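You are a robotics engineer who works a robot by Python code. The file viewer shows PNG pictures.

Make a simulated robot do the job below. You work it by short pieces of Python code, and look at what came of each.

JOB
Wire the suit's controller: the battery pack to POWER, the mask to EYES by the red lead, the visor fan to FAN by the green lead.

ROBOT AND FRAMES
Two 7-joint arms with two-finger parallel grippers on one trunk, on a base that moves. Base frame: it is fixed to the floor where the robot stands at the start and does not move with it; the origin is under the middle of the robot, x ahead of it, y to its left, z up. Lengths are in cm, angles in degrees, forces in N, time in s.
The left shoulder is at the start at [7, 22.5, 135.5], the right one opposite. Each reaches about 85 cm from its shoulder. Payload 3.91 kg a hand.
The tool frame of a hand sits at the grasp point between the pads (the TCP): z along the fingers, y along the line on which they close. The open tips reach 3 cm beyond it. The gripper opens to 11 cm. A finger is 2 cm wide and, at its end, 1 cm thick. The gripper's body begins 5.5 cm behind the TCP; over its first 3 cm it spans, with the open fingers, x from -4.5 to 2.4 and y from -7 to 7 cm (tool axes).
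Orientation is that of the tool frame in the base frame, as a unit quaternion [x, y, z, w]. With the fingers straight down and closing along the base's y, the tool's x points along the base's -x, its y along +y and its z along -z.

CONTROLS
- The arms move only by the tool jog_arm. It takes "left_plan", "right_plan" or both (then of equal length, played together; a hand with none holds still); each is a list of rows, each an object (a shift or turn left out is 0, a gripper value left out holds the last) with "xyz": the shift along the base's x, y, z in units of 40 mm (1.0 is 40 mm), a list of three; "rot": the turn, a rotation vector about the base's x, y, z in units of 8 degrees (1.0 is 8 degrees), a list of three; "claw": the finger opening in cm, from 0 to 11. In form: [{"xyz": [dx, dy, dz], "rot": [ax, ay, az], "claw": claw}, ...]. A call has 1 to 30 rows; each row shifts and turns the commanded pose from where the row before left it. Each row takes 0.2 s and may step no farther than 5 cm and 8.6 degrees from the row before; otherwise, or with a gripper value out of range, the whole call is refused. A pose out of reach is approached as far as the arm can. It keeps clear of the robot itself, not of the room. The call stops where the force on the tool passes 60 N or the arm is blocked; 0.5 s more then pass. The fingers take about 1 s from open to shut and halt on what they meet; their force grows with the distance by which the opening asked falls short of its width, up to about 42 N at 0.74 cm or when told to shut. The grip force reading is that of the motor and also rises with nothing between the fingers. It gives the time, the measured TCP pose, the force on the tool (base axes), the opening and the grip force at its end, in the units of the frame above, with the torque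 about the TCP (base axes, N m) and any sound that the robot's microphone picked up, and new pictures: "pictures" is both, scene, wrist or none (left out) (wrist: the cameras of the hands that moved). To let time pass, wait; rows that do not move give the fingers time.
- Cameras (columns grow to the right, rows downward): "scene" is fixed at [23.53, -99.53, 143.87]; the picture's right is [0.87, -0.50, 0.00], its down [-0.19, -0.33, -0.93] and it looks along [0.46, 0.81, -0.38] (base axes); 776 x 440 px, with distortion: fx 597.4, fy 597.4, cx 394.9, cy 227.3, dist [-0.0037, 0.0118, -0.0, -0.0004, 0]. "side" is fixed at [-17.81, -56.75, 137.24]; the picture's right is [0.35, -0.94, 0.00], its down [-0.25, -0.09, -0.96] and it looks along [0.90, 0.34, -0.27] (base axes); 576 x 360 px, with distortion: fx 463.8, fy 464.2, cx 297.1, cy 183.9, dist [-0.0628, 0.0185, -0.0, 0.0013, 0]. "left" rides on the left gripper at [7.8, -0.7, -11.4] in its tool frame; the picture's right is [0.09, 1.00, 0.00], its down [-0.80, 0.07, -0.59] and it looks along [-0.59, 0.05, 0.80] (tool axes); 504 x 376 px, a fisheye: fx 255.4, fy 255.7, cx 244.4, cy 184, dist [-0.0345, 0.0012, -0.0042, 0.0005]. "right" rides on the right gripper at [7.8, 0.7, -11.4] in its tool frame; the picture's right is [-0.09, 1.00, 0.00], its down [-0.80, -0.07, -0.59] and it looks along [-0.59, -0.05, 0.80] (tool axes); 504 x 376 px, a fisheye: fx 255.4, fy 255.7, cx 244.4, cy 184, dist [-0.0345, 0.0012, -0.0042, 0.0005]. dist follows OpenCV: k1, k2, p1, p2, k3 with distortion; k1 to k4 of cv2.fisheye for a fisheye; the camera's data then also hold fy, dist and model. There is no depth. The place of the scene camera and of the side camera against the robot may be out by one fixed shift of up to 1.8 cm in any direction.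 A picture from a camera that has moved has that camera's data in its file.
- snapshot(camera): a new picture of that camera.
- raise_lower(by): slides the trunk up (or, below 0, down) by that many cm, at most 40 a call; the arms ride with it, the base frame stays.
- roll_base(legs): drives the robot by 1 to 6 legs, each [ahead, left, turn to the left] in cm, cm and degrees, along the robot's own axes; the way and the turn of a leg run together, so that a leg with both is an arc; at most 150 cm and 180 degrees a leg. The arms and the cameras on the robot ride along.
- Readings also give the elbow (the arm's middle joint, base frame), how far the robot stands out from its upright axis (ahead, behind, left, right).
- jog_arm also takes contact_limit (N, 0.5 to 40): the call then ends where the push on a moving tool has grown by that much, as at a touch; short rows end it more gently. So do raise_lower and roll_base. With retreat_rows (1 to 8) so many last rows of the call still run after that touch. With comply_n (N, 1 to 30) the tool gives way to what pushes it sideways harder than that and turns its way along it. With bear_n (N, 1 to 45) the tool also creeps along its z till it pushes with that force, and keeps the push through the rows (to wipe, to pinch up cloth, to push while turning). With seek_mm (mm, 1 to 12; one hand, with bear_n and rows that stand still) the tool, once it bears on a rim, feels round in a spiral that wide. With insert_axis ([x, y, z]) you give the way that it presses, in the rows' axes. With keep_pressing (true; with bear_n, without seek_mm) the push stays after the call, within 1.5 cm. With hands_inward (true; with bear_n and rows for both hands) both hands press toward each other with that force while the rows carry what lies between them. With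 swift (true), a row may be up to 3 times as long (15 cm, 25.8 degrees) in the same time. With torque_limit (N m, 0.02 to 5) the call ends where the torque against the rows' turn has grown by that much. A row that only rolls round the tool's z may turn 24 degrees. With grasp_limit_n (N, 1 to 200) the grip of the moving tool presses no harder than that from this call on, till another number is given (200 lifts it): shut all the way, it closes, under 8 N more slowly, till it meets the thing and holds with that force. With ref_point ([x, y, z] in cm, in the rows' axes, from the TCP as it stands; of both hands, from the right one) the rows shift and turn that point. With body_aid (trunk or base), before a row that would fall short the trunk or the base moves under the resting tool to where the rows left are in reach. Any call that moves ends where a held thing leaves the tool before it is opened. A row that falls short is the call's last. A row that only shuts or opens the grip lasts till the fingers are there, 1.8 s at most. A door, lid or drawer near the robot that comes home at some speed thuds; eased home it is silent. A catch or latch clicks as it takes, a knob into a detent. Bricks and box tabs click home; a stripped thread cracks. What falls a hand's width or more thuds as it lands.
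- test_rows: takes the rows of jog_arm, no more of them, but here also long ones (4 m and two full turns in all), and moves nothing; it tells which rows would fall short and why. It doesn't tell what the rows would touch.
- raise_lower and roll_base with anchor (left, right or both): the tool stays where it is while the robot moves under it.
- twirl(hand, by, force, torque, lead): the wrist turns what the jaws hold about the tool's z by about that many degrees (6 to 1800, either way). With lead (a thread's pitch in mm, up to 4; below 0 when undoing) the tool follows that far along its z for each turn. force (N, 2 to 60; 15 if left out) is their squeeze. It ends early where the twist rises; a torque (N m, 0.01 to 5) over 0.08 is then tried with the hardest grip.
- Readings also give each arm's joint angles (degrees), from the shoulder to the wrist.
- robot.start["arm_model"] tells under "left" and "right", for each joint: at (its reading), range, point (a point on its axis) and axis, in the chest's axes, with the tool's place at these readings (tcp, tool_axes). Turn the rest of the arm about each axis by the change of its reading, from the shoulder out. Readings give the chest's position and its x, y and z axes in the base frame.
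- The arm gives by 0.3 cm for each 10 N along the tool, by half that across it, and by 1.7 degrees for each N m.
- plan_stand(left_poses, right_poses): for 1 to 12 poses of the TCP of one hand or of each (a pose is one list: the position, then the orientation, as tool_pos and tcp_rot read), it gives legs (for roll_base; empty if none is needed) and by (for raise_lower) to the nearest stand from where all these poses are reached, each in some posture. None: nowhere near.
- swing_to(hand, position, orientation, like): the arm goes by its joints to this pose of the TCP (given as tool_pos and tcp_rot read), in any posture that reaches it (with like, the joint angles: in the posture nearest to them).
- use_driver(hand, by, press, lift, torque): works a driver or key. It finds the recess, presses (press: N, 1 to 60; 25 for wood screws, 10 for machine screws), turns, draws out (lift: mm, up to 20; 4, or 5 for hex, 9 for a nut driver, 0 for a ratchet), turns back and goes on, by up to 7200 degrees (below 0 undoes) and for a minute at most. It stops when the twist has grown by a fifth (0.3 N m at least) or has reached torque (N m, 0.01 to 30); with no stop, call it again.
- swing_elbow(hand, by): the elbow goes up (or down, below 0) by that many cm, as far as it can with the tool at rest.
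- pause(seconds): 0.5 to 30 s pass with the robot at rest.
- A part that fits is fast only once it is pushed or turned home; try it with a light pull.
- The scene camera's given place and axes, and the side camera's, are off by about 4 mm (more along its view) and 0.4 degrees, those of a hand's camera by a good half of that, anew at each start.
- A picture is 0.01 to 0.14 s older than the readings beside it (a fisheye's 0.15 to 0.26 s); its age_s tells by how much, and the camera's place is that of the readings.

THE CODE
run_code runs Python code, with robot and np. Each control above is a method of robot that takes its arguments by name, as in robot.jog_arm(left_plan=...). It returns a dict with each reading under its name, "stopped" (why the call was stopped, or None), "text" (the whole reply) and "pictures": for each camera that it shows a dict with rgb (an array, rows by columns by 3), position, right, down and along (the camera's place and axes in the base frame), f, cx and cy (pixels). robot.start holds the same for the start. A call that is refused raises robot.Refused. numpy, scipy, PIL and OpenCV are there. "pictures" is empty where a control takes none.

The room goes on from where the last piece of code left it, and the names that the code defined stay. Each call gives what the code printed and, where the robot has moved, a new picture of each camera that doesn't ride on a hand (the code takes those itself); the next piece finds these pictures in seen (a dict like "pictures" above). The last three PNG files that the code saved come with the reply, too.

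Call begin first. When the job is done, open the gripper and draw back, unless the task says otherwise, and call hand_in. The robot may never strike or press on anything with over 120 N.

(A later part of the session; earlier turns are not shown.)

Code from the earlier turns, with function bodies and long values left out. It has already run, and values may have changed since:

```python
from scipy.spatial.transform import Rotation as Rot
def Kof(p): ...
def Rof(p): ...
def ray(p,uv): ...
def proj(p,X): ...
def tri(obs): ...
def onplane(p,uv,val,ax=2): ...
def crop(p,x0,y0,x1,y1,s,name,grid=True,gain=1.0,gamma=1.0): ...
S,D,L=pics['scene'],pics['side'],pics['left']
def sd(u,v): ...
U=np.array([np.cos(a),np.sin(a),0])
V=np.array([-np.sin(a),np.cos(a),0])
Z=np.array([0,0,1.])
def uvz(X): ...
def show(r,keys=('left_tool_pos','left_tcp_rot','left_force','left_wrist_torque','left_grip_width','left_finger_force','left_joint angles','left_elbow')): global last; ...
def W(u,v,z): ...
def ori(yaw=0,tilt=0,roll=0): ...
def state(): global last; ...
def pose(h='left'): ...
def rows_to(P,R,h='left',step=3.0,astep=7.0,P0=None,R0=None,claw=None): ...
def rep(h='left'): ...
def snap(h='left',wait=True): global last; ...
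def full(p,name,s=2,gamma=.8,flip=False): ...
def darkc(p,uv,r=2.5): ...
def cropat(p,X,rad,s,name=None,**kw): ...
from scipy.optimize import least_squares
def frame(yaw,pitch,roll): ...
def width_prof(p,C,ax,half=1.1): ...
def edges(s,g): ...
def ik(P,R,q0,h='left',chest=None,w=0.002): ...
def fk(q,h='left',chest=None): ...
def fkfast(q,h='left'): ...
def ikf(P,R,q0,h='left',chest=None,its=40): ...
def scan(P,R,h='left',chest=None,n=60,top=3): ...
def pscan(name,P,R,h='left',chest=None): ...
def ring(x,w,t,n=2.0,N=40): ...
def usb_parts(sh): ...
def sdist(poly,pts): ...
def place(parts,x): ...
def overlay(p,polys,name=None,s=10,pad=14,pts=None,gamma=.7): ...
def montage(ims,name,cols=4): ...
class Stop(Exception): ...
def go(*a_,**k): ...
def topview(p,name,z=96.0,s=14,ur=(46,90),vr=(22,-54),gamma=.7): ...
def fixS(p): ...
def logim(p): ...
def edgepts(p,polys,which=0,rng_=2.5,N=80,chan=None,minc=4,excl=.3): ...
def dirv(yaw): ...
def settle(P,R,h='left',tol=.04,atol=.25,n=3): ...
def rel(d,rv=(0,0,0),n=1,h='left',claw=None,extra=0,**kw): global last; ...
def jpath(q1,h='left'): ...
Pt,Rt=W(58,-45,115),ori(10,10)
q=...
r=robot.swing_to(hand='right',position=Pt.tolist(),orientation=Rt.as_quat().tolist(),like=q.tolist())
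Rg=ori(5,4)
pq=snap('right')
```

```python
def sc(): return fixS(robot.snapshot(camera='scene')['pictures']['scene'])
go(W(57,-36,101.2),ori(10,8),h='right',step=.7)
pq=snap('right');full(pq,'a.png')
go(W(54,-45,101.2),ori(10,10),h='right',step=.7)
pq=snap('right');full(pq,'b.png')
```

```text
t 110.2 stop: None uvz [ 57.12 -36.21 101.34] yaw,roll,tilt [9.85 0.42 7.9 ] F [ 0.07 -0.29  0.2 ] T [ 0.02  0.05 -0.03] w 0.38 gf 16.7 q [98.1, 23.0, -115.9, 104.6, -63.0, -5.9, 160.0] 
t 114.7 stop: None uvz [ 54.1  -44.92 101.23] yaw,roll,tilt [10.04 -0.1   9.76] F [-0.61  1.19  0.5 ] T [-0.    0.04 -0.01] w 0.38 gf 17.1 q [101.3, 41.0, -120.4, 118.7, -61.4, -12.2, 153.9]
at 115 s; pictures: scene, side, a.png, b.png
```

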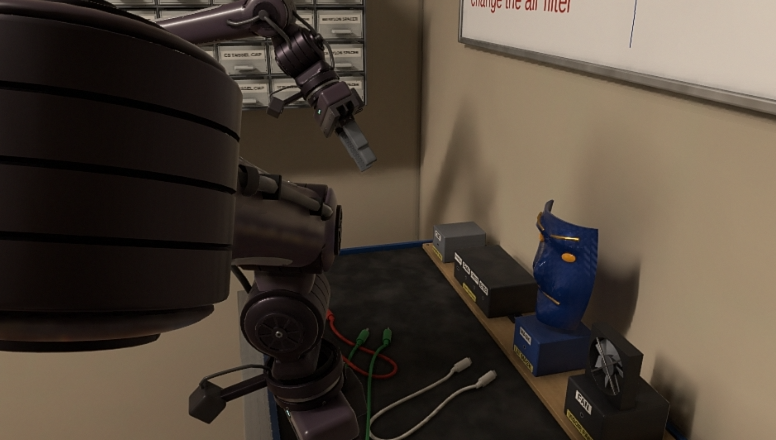

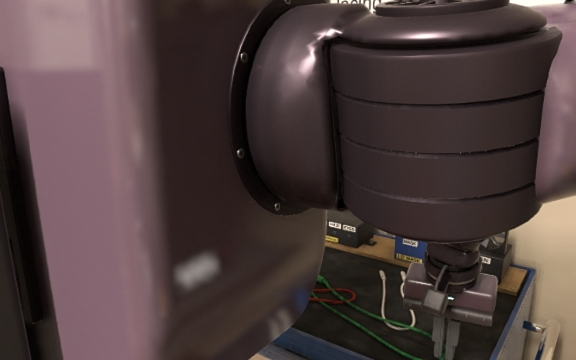

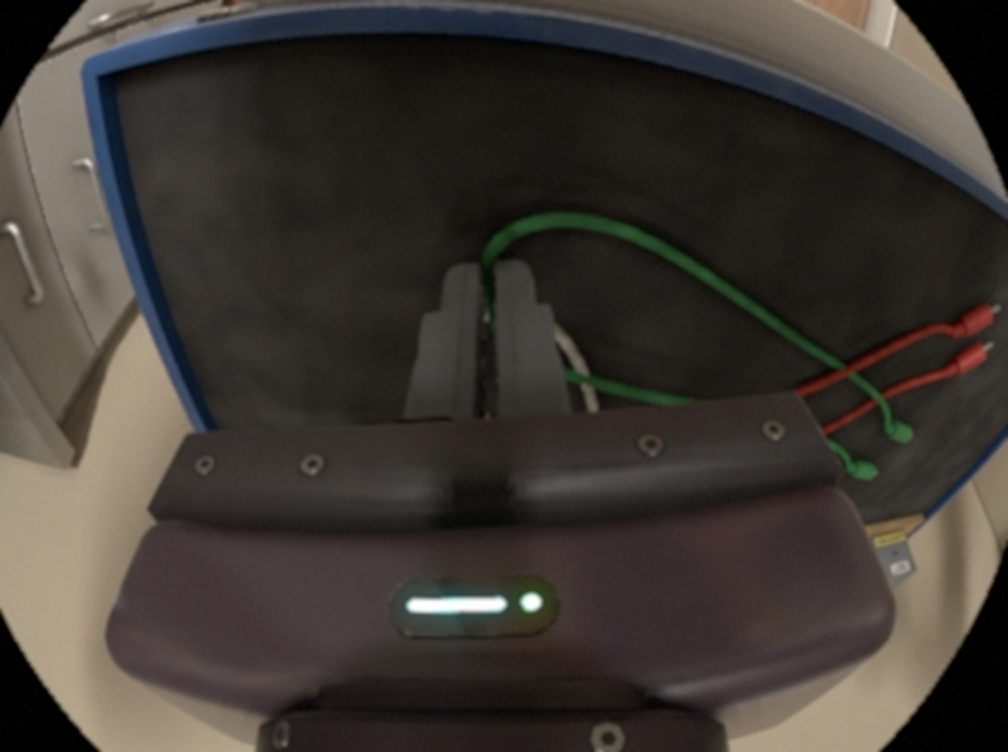

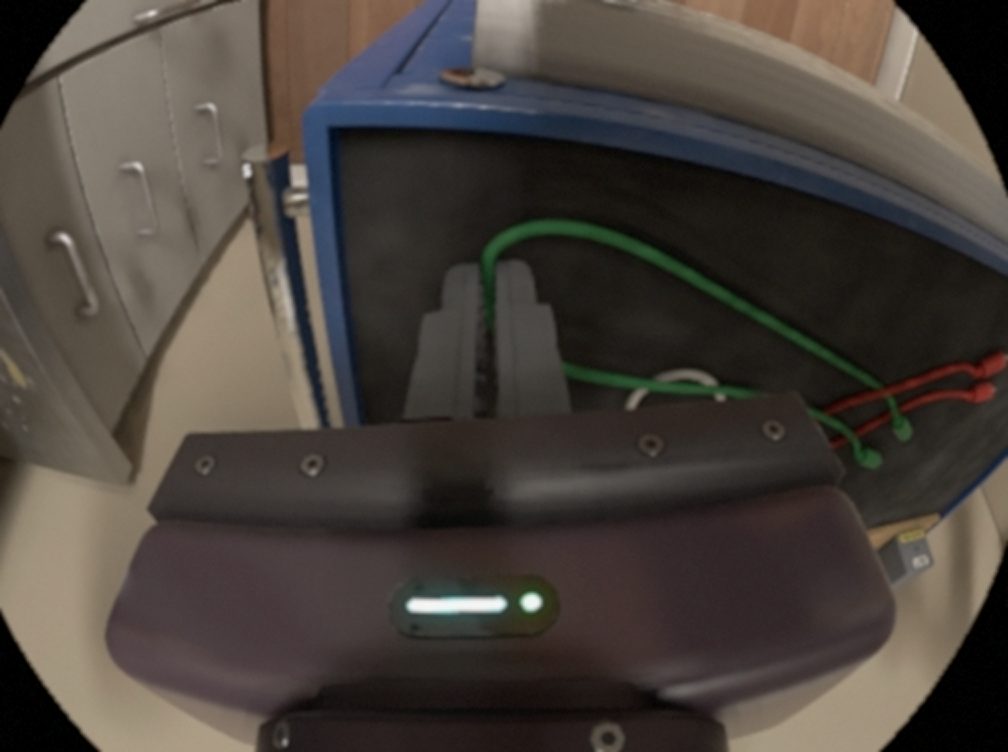

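```python
go(W(66,-14,108),ori(-50,20,-10),claw=9)
pl=snap();full(pl,'a.png');cropat(pl,W(62,-17,96),80,6,'b.png',gamma=.7)
```

```text
t 117.3 stop: None uvz [ 66.11 -14.11 107.81] yaw,roll,tilt [-50.33  -9.76  19.94] F [-0.2   1.19  1.3 ] T [-0.   -0.02  0.03] w 8.94 gf 0.1 q [88.0, 48.3, -92.1, 93.4, -67.1, 9.3, 88.0]
at 118 s; pictures: scene, side, a.png, b.png
```

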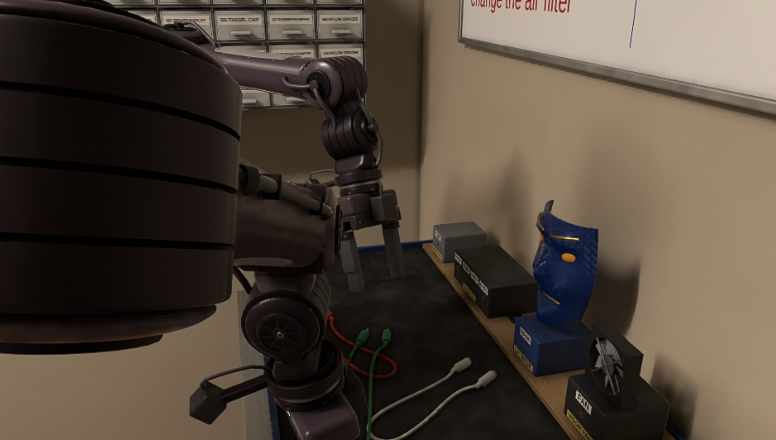

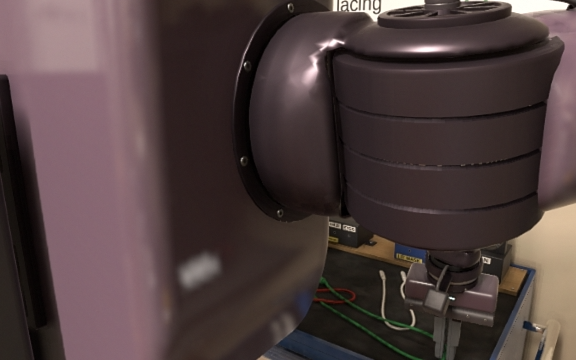

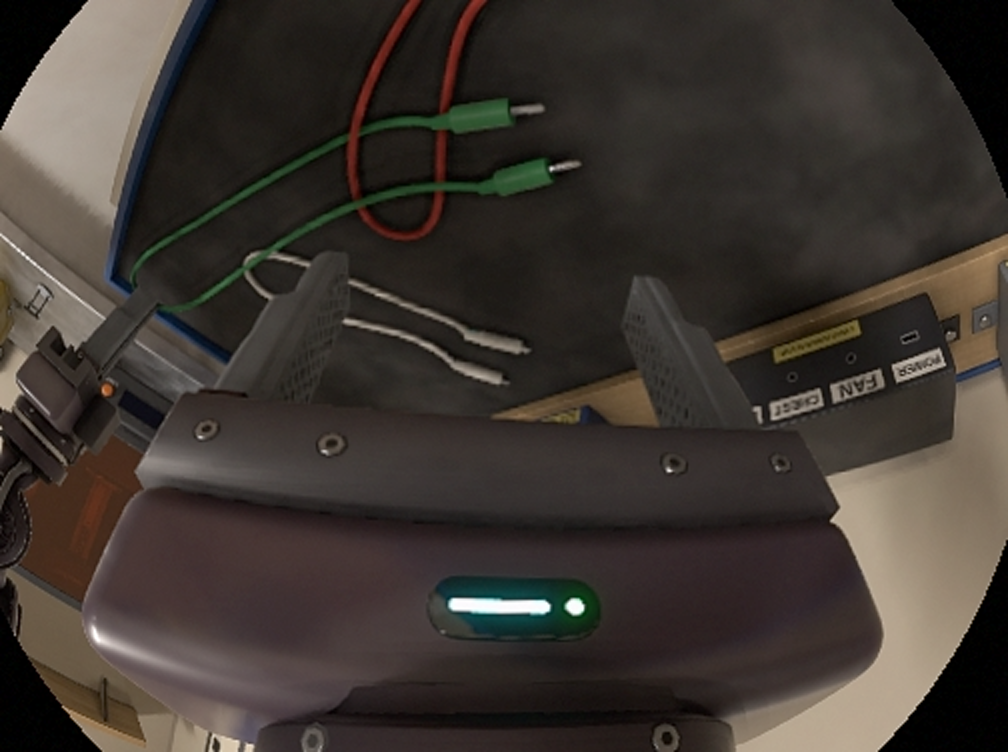

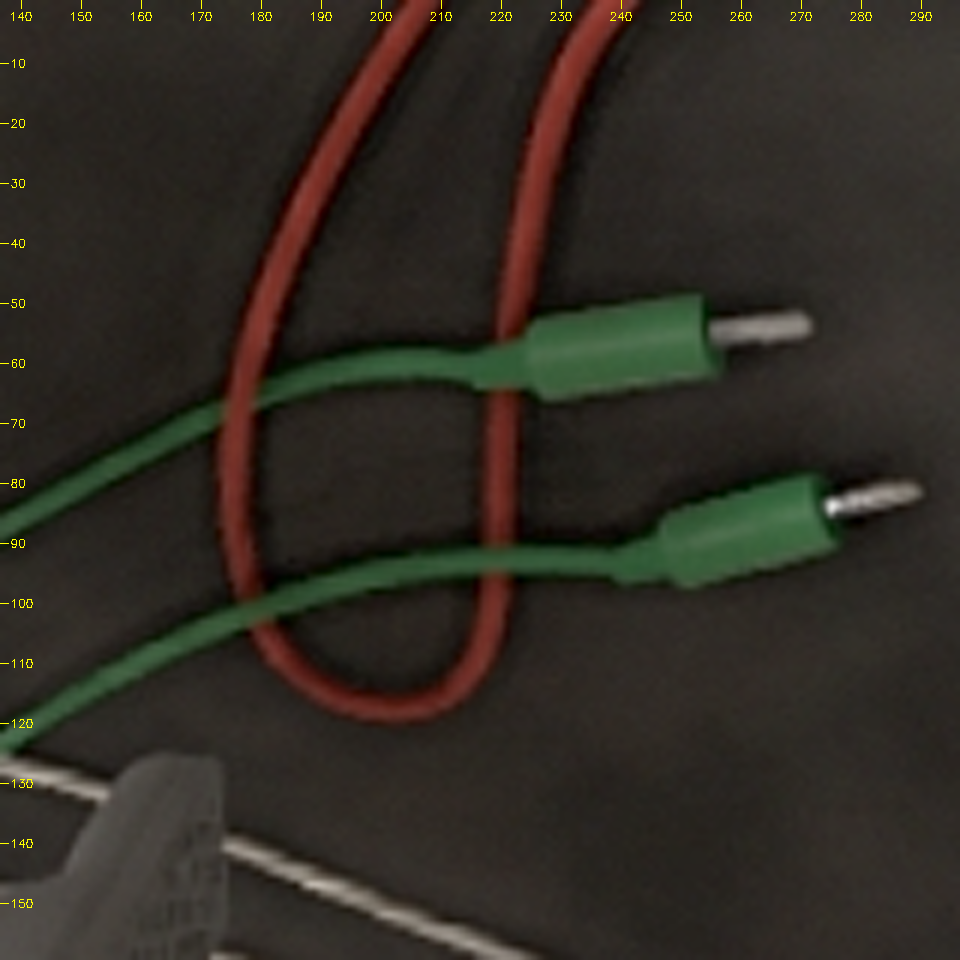

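```python
go(W(70,-2,114),ori(0,25,-30),claw=3)
go(W(53.6,-45,99.4),ori(8,6),h='right',step=.6)
rel([0,0,0],h='right',claw=2.5,extra=2)
rel(Z*5,n=3,h='right')
go(W(69,-29.5,104),ori(20,5),h='right')
pq=snap('right');full(pq,'a.png')
topview(pq,'b.png',z=96.1,s=30,ur=(56,80),vr=(-15,-45))
```

```text
t 119.9 stop: None uvz [ 69.82  -2.   114.  ] yaw,roll,tilt [  0.22 -30.19  24.84] F [-0.75  0.12 -0.1 ] T [-0.02  0.    0.04] w 6.46 gf 0.0 q [80.6, 69.9, -78.4, 97.1, -56.8, 9.9, 126.3] 
t 121.3 stop: None uvz [ 53.52 -44.99  99.34] yaw,roll,tilt [8.01 0.45 6.06] F [ 0.75 -0.12  0.4 ] T [0.01 0.   0.  ] w 0.38 gf 16.7 q [99.4, 39.2, -121.0, 115.5, -61.3, -9.3, 155.0] 
t 123.9 stop: None uvz [ 53.56 -45.03  99.28] yaw,roll,tilt [8.   0.21 5.96] F [0.61 0.05 0.1 ] T [-0.   -0.03 -0.06] w 2.48 gf 0.0 q [99.4, 39.3, -121.0, 115.6, -61.3, -9.4, 154.9] 
t 125.1 stop: None uvz [ 53.59 -44.88 104.45] yaw,roll,tilt [8.   0.21 5.96] F [0.24 0.27 0.1 ] T [-0.02  0.03 -0.01] w 2.48 gf 0.1 q [105.8, 41.0, -118.0, 119.6, -66.4, -3.7, 157.7] 
t 127.3 stop: None uvz [ 68.75 -29.38 104.06] yaw,roll,tilt [20.15  0.09  4.94] F [0.58 0.15 0.1 ] T [-0.03  0.    0.03] w 2.48 gf 0.1 q [97.9, 2.0, -115.6, 65.5, -66.0, 13.8, 135.7]
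at 128 s; pictures: scene, side, a.png, b.png
```

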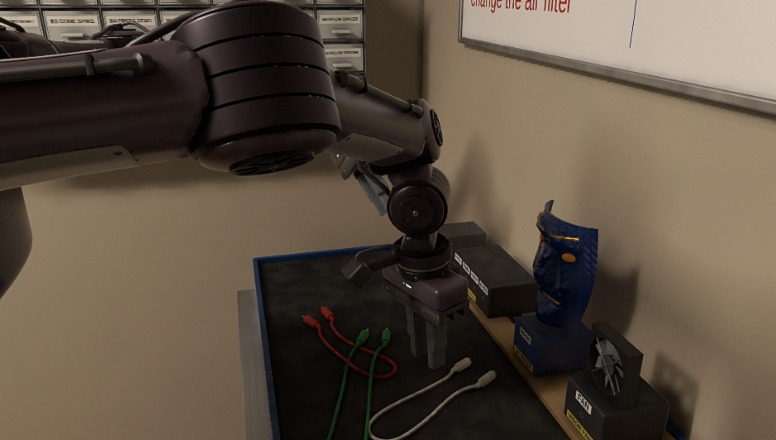

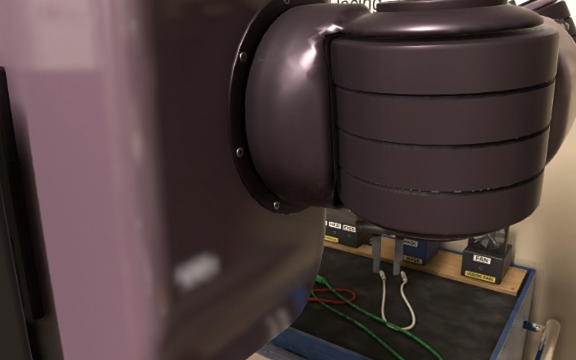

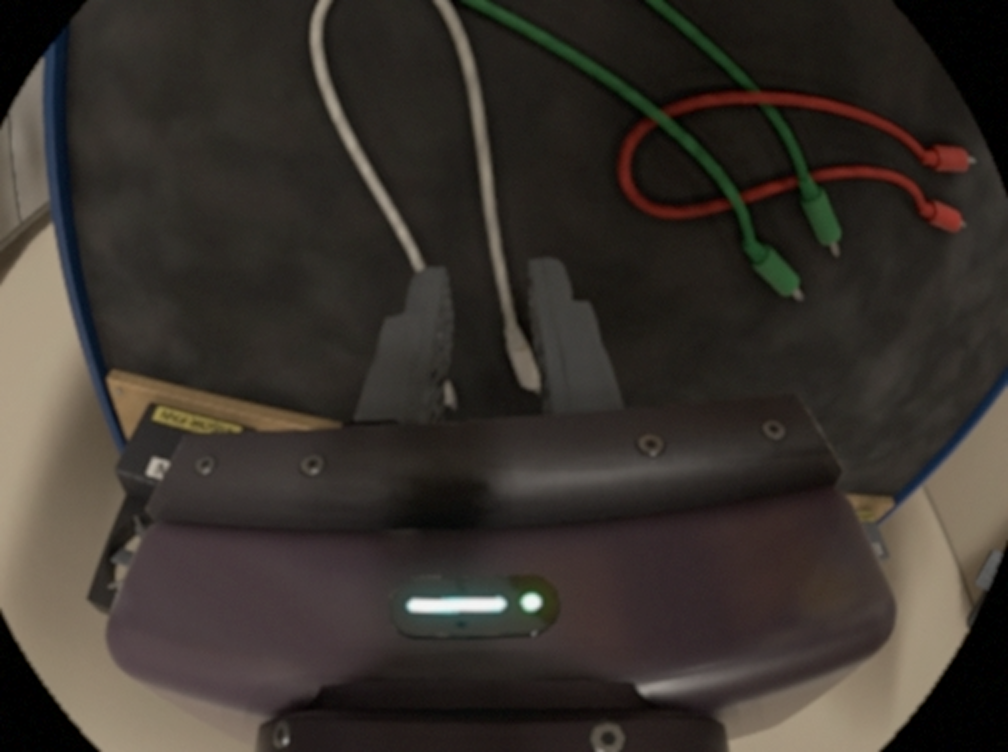

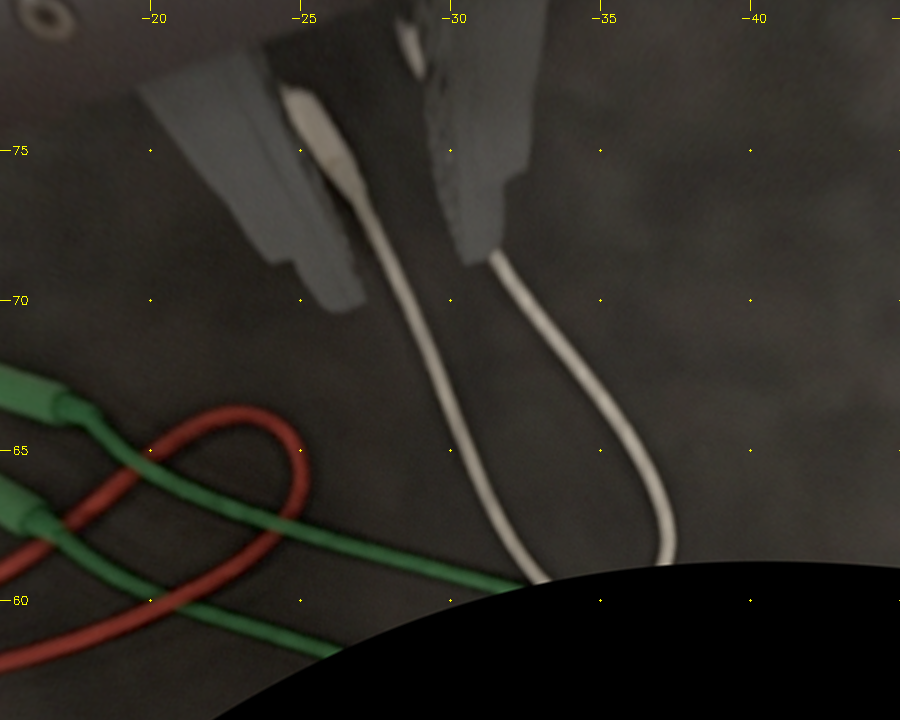

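```python
Rg=ori(24,2)
go(W(71.4,-27.9,100.3),Rg,h='right',step=1.5);settle(W(71.4,-27.9,100.3),Rg,'right',n=1)
P,R=pose('right')
go(np.r_[P[:2],98.3],R,h='right',step=.2,contact_limit=3)
rel(Z*.03,h='right')
last=robot.jog_arm(right_plan=[{'claw':0}],grasp_limit_n=25);rep('right')
rel(Z*4,n=6,h='right')
pq=snap('right');full(pq,'a.png')
s_=sc();cropat(s_,W(72,-28,99),60,8,'b.png',gamma=.7)
```

```text
t 129.8 stop: None uvz [ 71.39 -28.01 100.21] yaw,roll,tilt [23.58 -0.28  2.05] F [-0.    0.41 -0.5 ] T [0.01 0.   0.01] w 2.48 gf 0.0 q [91.9, -9.4, -122.1, 44.4, -65.5, 22.3, 125.0] 
t 130.4 stop: None uvz [ 71.51 -27.95 100.39] yaw,roll,tilt [24.17 -0.07  2.18] F [ 0.24 -0.14 -0.1 ] T [0.02 0.01 0.03] w 2.48 gf 0.0 q [92.0, -9.0, -121.8, 44.9, -65.2, 22.2, 124.7] 
t 132.7 stop: stopped in row 9 (right hand): the force on the tool changed by as much as was asked; the commanded pose now lies on the row's line, as far along as the tool got uvz [ 71.53 -27.88  98.98] yaw,roll,tilt [24.17 -0.08  2.29] F [-0.2   0.36 -0.8 ] T [-0.01 -0.02  0.  ] w 2.48 gf 0.1 q [90.3, -9.5, -122.2, 43.5, -64.4, 21.6, 124.3] 
t 133.0 stop: None uvz [ 71.5  -27.88  98.99] yaw,roll,tilt [24.17 -0.08  2.29] F [ 0.68 -0.65  0.5 ] T [ 0.01  0.02 -0.03] w 2.48 gf 0.0 q [90.3, -9.5, -122.2, 43.6, -64.3, 21.5, 124.3] 
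t 134.4 stop: None uvz [ 71.51 -27.85  99.03] yaw,roll,tilt [24.4   0.07  1.85] F [0.51 0.03 0.4 ] T [0.01 0.   0.  ] w 0.31 gf 22.6 q [90.2, -9.9, -122.5, 42.9, -64.6, 22.0, 124.0] 
t 135.9 stop: None uvz [ 71.26 -27.93 103.09] yaw,roll,tilt [24.17  0.04  2.19] F [-0.34  0.94  0.4 ] T [-0.01  0.01 -0.02] w 0.31 gf 22.8 q [94.8, -7.6, -119.1, 47.5, -68.2, 22.0, 124.4]
at 136 s; pictures: scene, side, a.png, b.png
```

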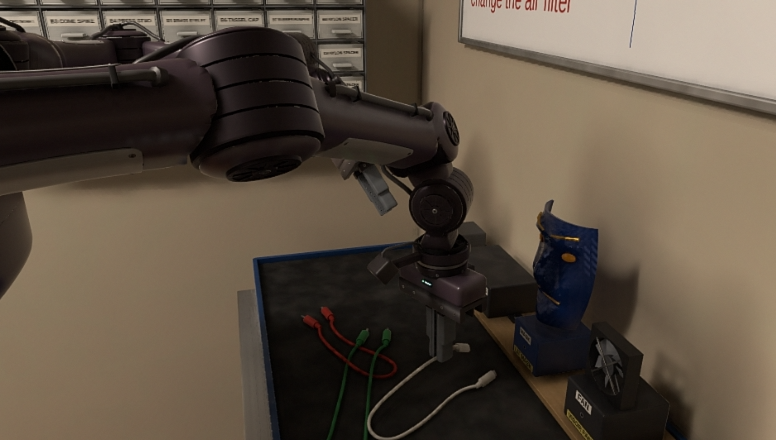

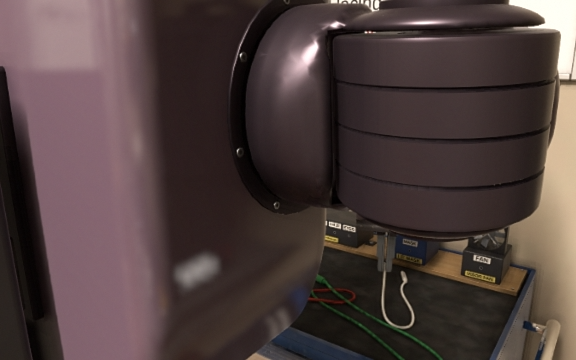

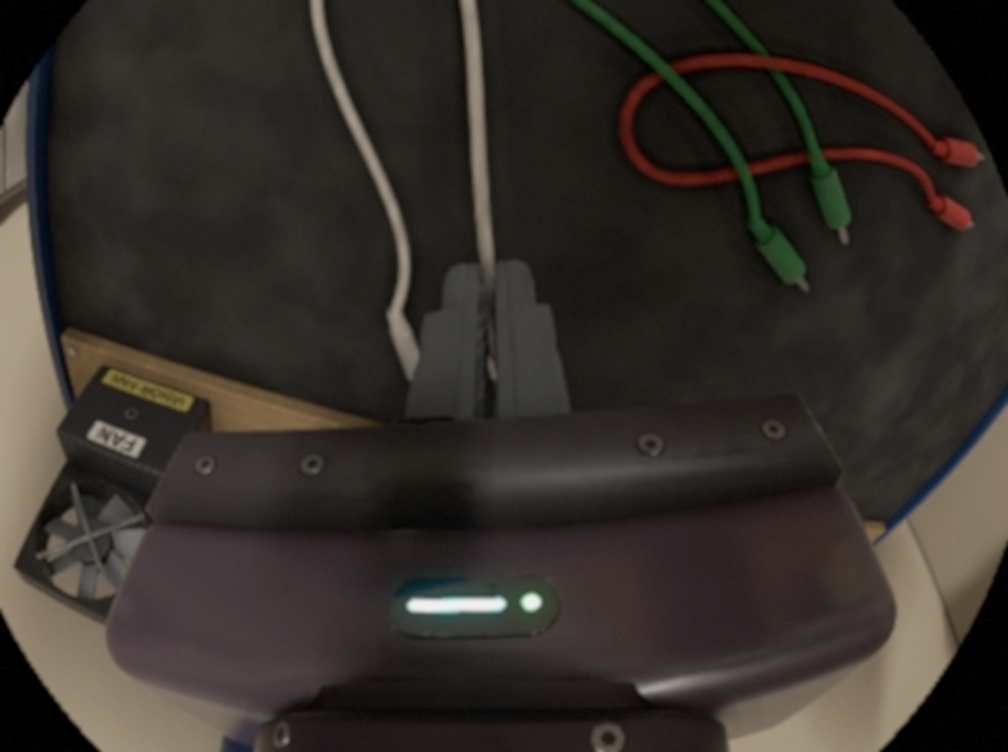

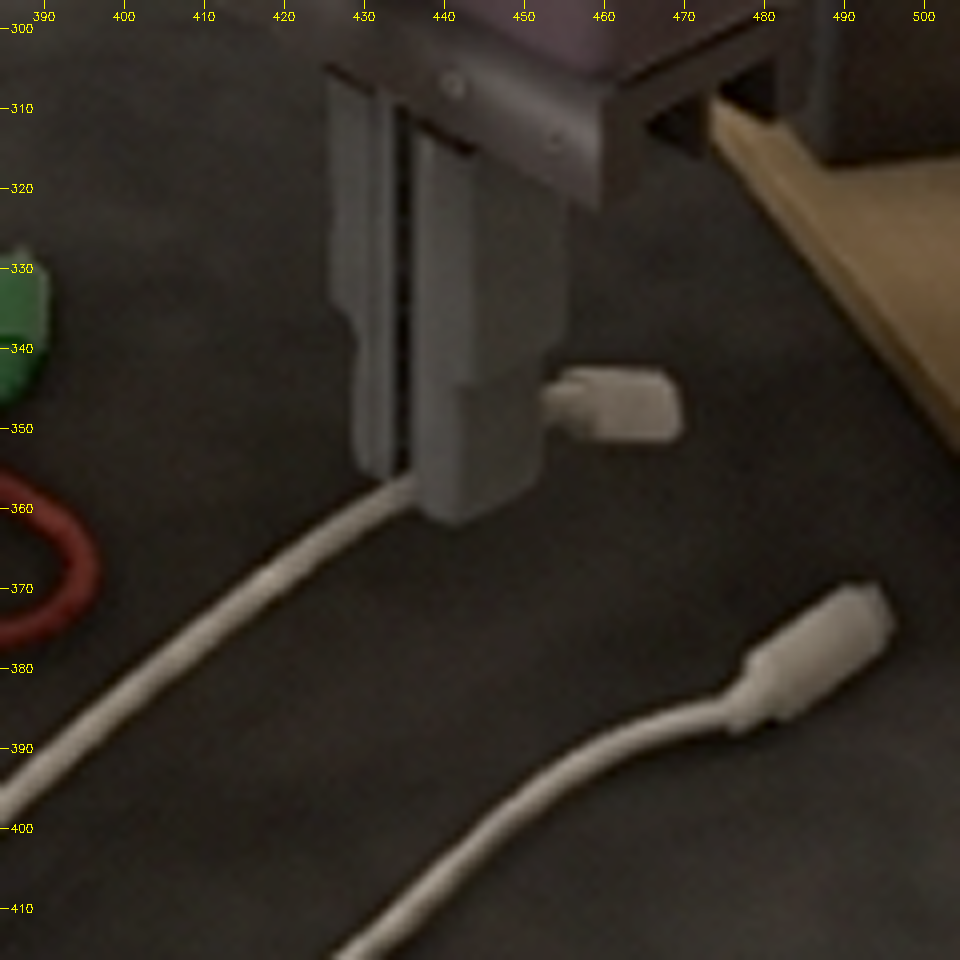

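```python
go(W(69,-28,108),ori(15,2,20),h='right',step=1.2,astep=4)
go(W(65,-27,110),ori(5,0,80),h='right',step=1.2,astep=4)
print(uvz(last['right_elbow']))
P,R=pose('right');tipR=P+R.apply([0,0,2.95]);print(uvz(tipR))
go(tipR+W(3,9,6),ori(0,22,-45),claw=5)
pl=snap();full(pl,'a.png')
```

```text
t 138.2 stop: None uvz [ 69.01 -28.11 108.08] yaw,roll,tilt [14.78 20.03  2.06] F [0.17 0.56 0.  ] T [-0.   -0.03 -0.02] w 0.31 gf 22.2 q [94.3, 11.7, -102.8, 65.3, -65.4, 22.5, 133.4] 
t 142.4 stop: None uvz [ 64.93 -27.02 109.91] yaw,roll,tilt [ 6.33 80.08  1.4 ] F [-0.73  0.85  0.  ] T [ 0.02 -0.    0.01] w 0.29 gf 22.1 q [60.2, 35.8, -77.6, 79.8, -29.8, 43.4, 135.4] 
[ 41.11 -68.77 123.67]
[ 64.68 -24.13 109.4 ]
t 144.0 stop: None uvz [ 67.67 -15.11 115.67] yaw,roll,tilt [ -0.01 -44.79  21.69] F [ 0.14  0.24 -0.4 ] T [-0.01 -0.01 -0.03] w 4.97 gf 0.0 q [72.8, 63.6, -73.0, 105.9, -47.2, 9.4, 141.5]
at 145 s; pictures: scene, side, a.png
```

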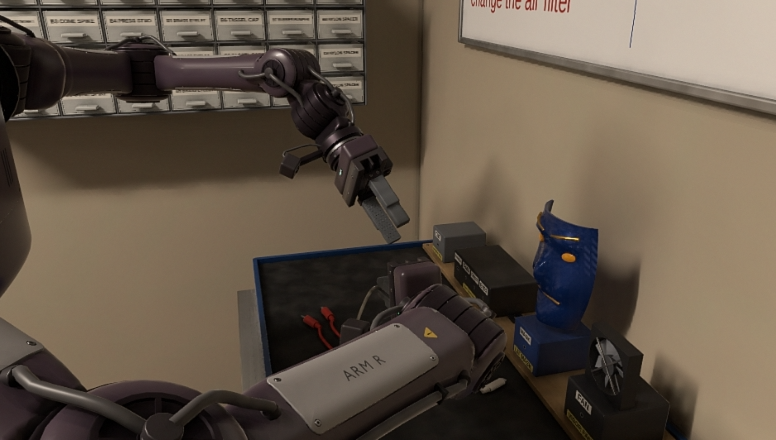

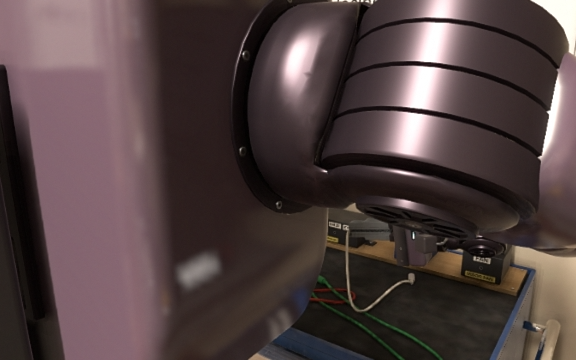

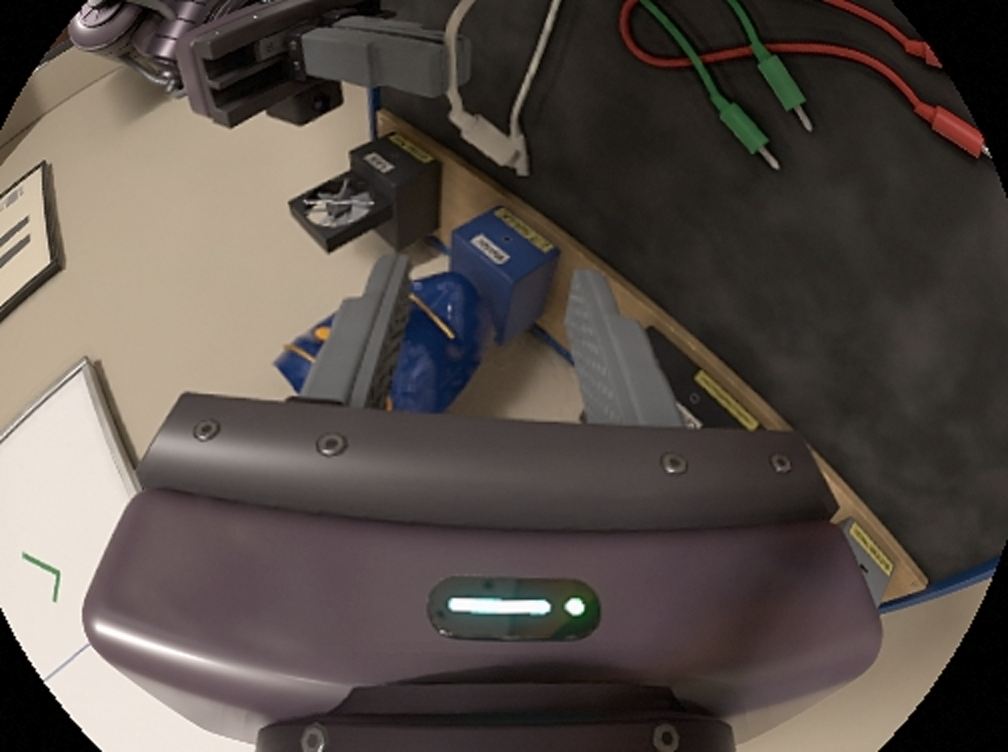

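```python
P,R=pose('right')
R2=Rot.from_rotvec(-V*35,degrees=True)*R
go(tipR-R2.apply([0,0,2.95]),R2,h='right',astep=4)
hv=[]
for d,o in [((6,5,7),(0,22,-35)),((7,1,7),(0,15,-5)),((5,7,3),(-15,10,-60))]:
    go(tipR+W(*d),ori(*o));hv.append(snap())
for p,n in zip(hv,['a.png','b.png','c.png']): cropat(p,tipR+W(3,0,0),60,8,n,gamma=.7)
```

```text
t 146.8 stop: None uvz [ 64.65 -26.99 110.06] yaw,roll,tilt [73.7  52.84 71.56] F [-0.68  1.06 -0.2 ] T [-0.02 -0.01  0.  ] w 0.29 gf 22.2 q [61.9, 40.4, -83.6, 87.8, -17.8, 35.6, 108.8] 
t 148.4 stop: None uvz [ 70.8  -19.34 116.33] yaw,roll,tilt [ -0.04 -34.94  21.65] F [ 0.8  0.1 -1. ] T [-0.02  0.    0.  ] w 4.97 gf 0.0 q [82.4, 50.2, -77.7, 98.5, -56.9, 1.5, 144.1] 
t 150.4 stop: None uvz [ 71.57 -23.3  116.27] yaw,roll,tilt [ 0.01 -5.29 15.39] F [-0.31 -0.8   0.  ] T [ 0.02  0.01 -0.01] w 4.97 gf 0.1 q [99.8, 22.9, -93.1, 80.3, -79.5, -1.7, 148.5] 
t 153.2 stop: None uvz [ 69.83 -16.86 112.43] yaw,roll,tilt [-14.78 -60.01   9.87] F [-0.19 -0.87  0.1 ] T [0. 0. 0.] w 4.97 gf 0.1 q [78.4, 46.2, -85.1, 72.5, -54.4, 47.9, 118.6]
at 154 s; pictures: scene, side, a.png, b.png, c.png
```

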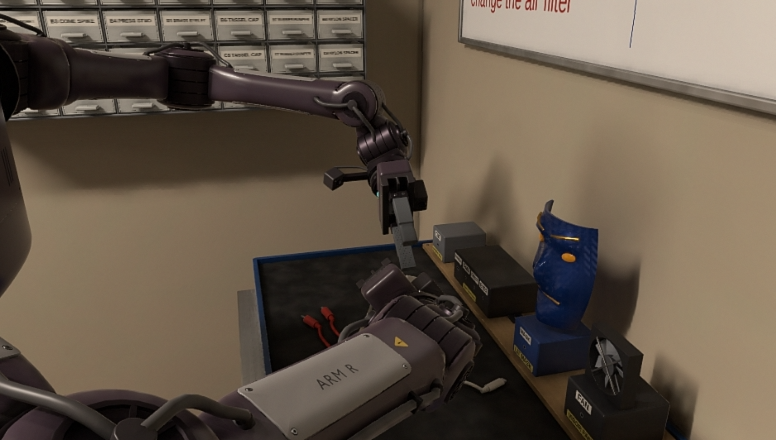

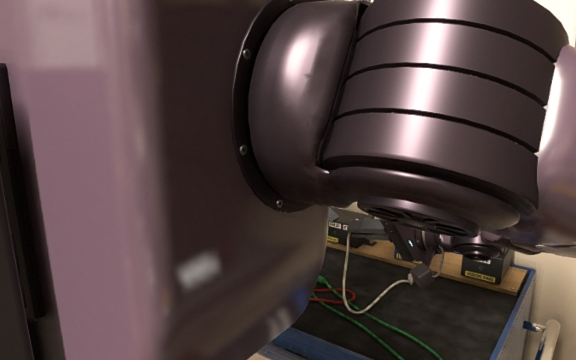

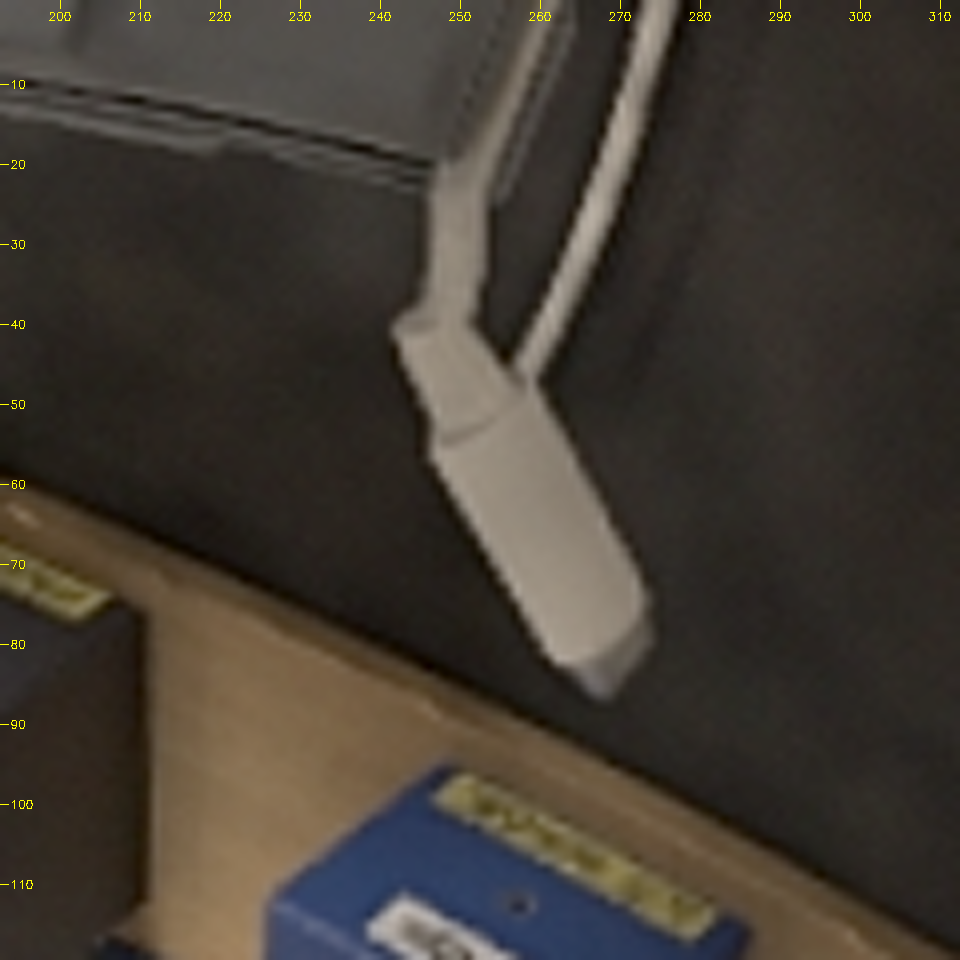

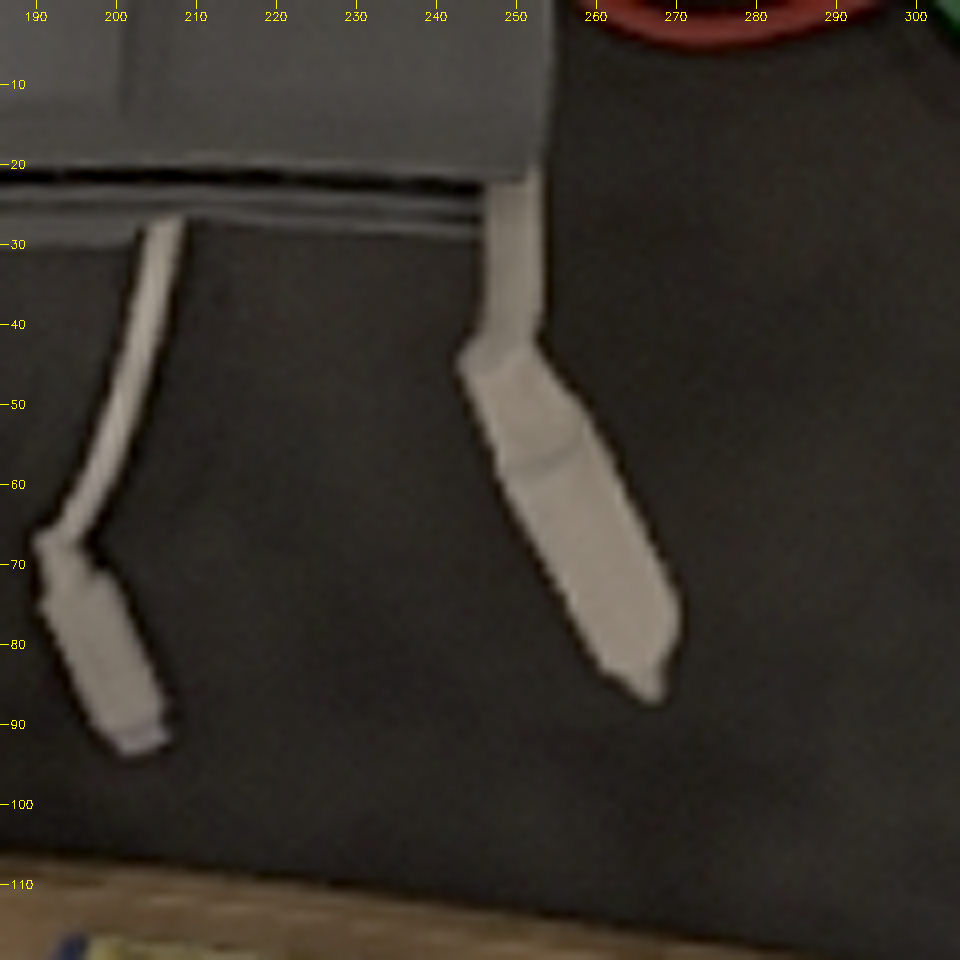

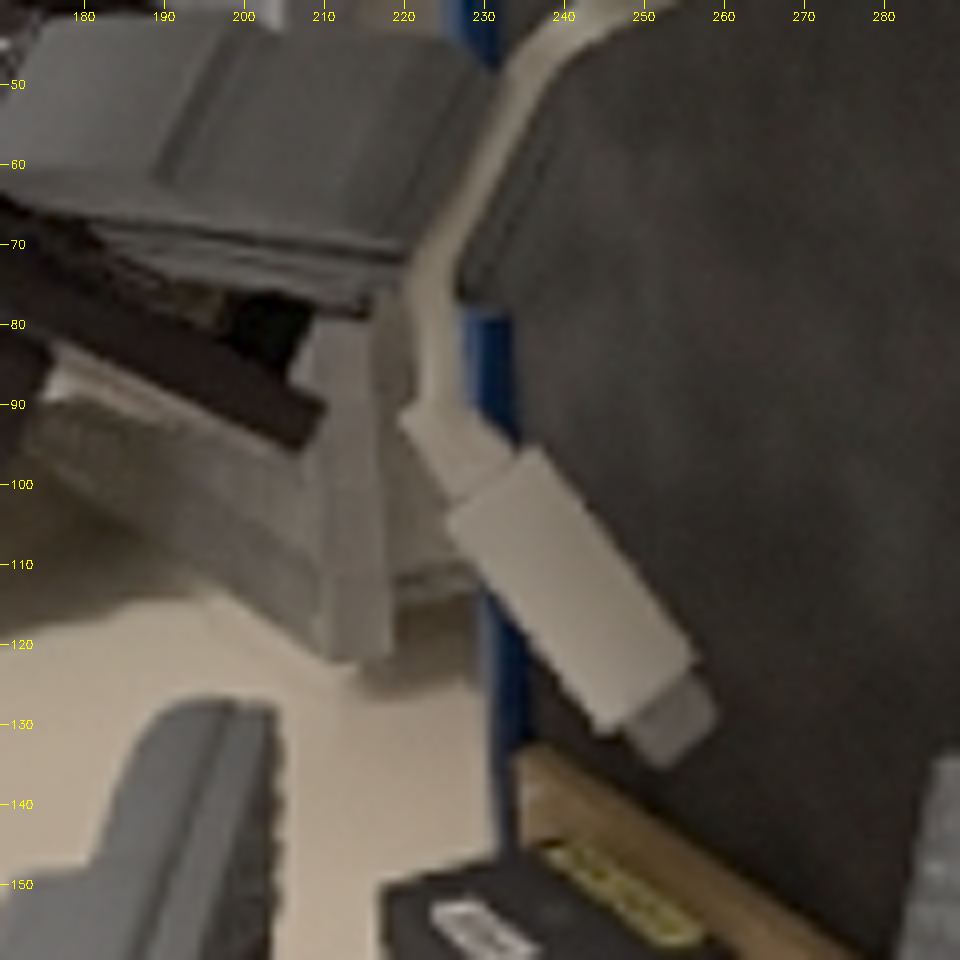

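```python
shU=np.array([2.6,1.27,.82,2.0,1.0,.92,.6,.6])
def dirang(d): return np.degrees(np.arctan2(d@V,d@U)),np.degrees(np.arcsin(d[2]/np.linalg.norm(d)))
def fitpose(vs,parts,x0,which=(0,),its=5,ow=.7,prior=None,chan=None,masks=None,rng0=4,minc=4):
    x=np.array(x0,float);offs=np.zeros((len(vs),2));x00=x.copy()
    pw=np.array(prior if prior is not None else [.05,.05,.05,.005,.005,.002])
    for it in range(its):
        E={}
        for j,p in enumerate(vs):
            polys=[proj(p,q)+offs[j] for q in place(parts,x)]
            for w in which:
                e=edgepts(p,polys,w,rng_=rng0 if it<2 else 2,chan=None if chan is None else chan(p),N=80 if w==0 else 40,minc=minc)
                if masks is not None and len(e): e=e[masks(j,p,e)]
                E[j,w]=e
        def f(z):
            pp=place(parts,z[:6]);o=z[6:].reshape(-1,2)
            res=[sdist(proj(vs[j],pp[w])+o[j],e) for (j,w),e in E.items() if len(e)]
            return np.concatenate(res+[o.ravel()*ow,(z[:6]-x00)*pw])
        z=least_squares(f,np.r_[x,offs.ravel()],loss='soft_l1',f_scale=.4,max_nfev=12,x_scale=np.r_[.1,.1,.1,2,2,5,np.ones(offs.size)]).x
        x,offs=z[:6],z[6:].reshape(-1,2)
    ims=[overlay(p,[proj(p,q)+offs[j] for q in place(parts,x)],s=7,pad=8,pts=np.vstack([E[j,w] for w in which])) for j,p in enumerate(vs)]
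    return x,offs,np.sqrt(np.mean(f(z)**2)),ims
tip,e1=tri([(hv[0],(270.5,83)),(hv[1],(267,84)),(hv[2],(256,132))])
tail,e2=tri([(hv[0],(247,39.5)),(hv[1],(248,43.5)),(hv[2],(223.5,90.5))])
print(uvz(tip),e1,uvz(tail),e2,np.linalg.norm(tip-tail))
d=(tip-tail)/np.linalg.norm(tip-tail);yw,pt=dirang(d)
for r0 in (-40,-70):
    xh,o,e,ims=fitpose(hv,usb_parts(shU),np.r_[uvz(tip-.6*d),yw,pt,r0],which=(0,2));print(xh,o.ravel(),e)
montage(ims,'a.png')
```

```text
[ 70.39 -22.63 108.29] [0.32 0.14 0.31] [ 66.79 -24.16 109.97] [0.14 0.09 0.08] 4.2609002705279035
[ 69.87 -22.72 108.45  23.5  -24.8  -79.95] [-5.38  0.9   0.08  0.22  0.24 -1.8 ] 0.5006571762097184
[ 69.86 -22.71 108.47  23.55 -24.71 -80.15] [-5.38  0.95 -0.01  0.27  0.36 -1.69] 0.5113805352468273
at 154 s; pictures: a.png
```

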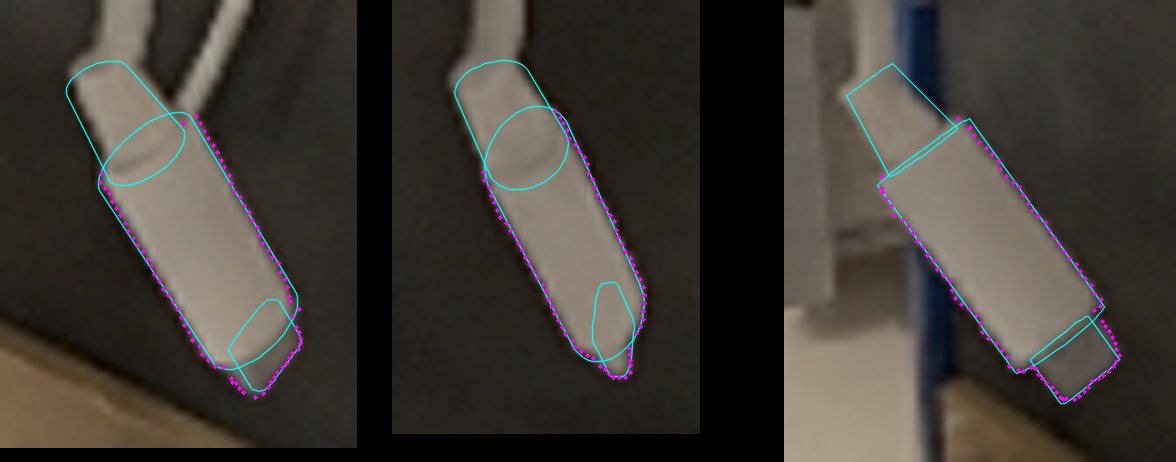

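```python
TILT=22
def Rtool_in_plug(tilt): return Rot.from_euler('y',-tilt,degrees=True)*Rot.from_quat([0,1,0,0])
def grasp_pose(x,back=2.55,up=2.35,tilt=TILT):
    F=frame(*x[3:6]);return W(*x[:3])+F.apply([-back,0,up]),F*Rtool_in_plug(tilt),F
G,Rg,F=grasp_pose(xh);nz=F.apply([0,0,1])
print(uvz(G),uvz(nz))
go(G+nz*5,Rg,claw=3.0);h3=snap();print(uvz(last['left_elbow']))
go(G+nz*4+F.apply([2,-3,0]),Rot.from_rotvec(F.apply([1,0,0])*35,degrees=True)*Rg);h4=snap()
go(G+nz*2.5,Rg);h5=snap()
hv2=[hv[1],hv[2],h3,h4,h5]
xh,o,e,ims=fitpose(hv2,usb_parts(shU),xh,which=(0,2));print(xh,o.ravel(),e)
montage(ims,'a.png',5);full(h5,'b.png')
```

```text
[ 66.96 -21.45 109.9 ] [-0.33  0.93  0.16]
t 156.2 stop: None uvz [ 65.33 -16.9  110.71] yaw,roll,tilt [ 91.21 -63.71 -47.89] F [0.63 0.37 0.1 ] T [ 0.01 -0.02 -0.02] w 3.13 gf 0.0 q [35.5, 69.0, -60.7, 114.5, -6.6, 3.3, 172.5] 
[ 26.95  19.71 126.33]
t 158.6 stop: None uvz [ 68.61 -16.99 112.43] yaw,roll,tilt [ 46.5  -39.91 -11.33] F [-0.29 -0.07 -0.4 ] T [-0.    0.02 -0.02] w 2.93 gf 0.0 q [63.5, 52.7, -60.2, 99.2, -61.4, -0.1, 171.0] 
t 160.7 stop: None uvz [ 66.16 -19.11 110.39] yaw,roll,tilt [ 90.63 -63.49 -47.38] F [0.82 0.   0.  ] T [-0.01  0.03  0.01] w 2.93 gf 0.1 q [31.3, 62.8, -54.6, 112.7, -10.7, 0.3, 169.4] 
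[ 69.76 -22.86 108.56  23.51 -27.22 -81.3 ] [ 2.05  0.79  2.76 -0.6  -0.11 -0.03 -0.62 -1.6   1.03 -0.21] 0.4810513497111906
at 161 s; pictures: scene, side, a.png, b.png
```

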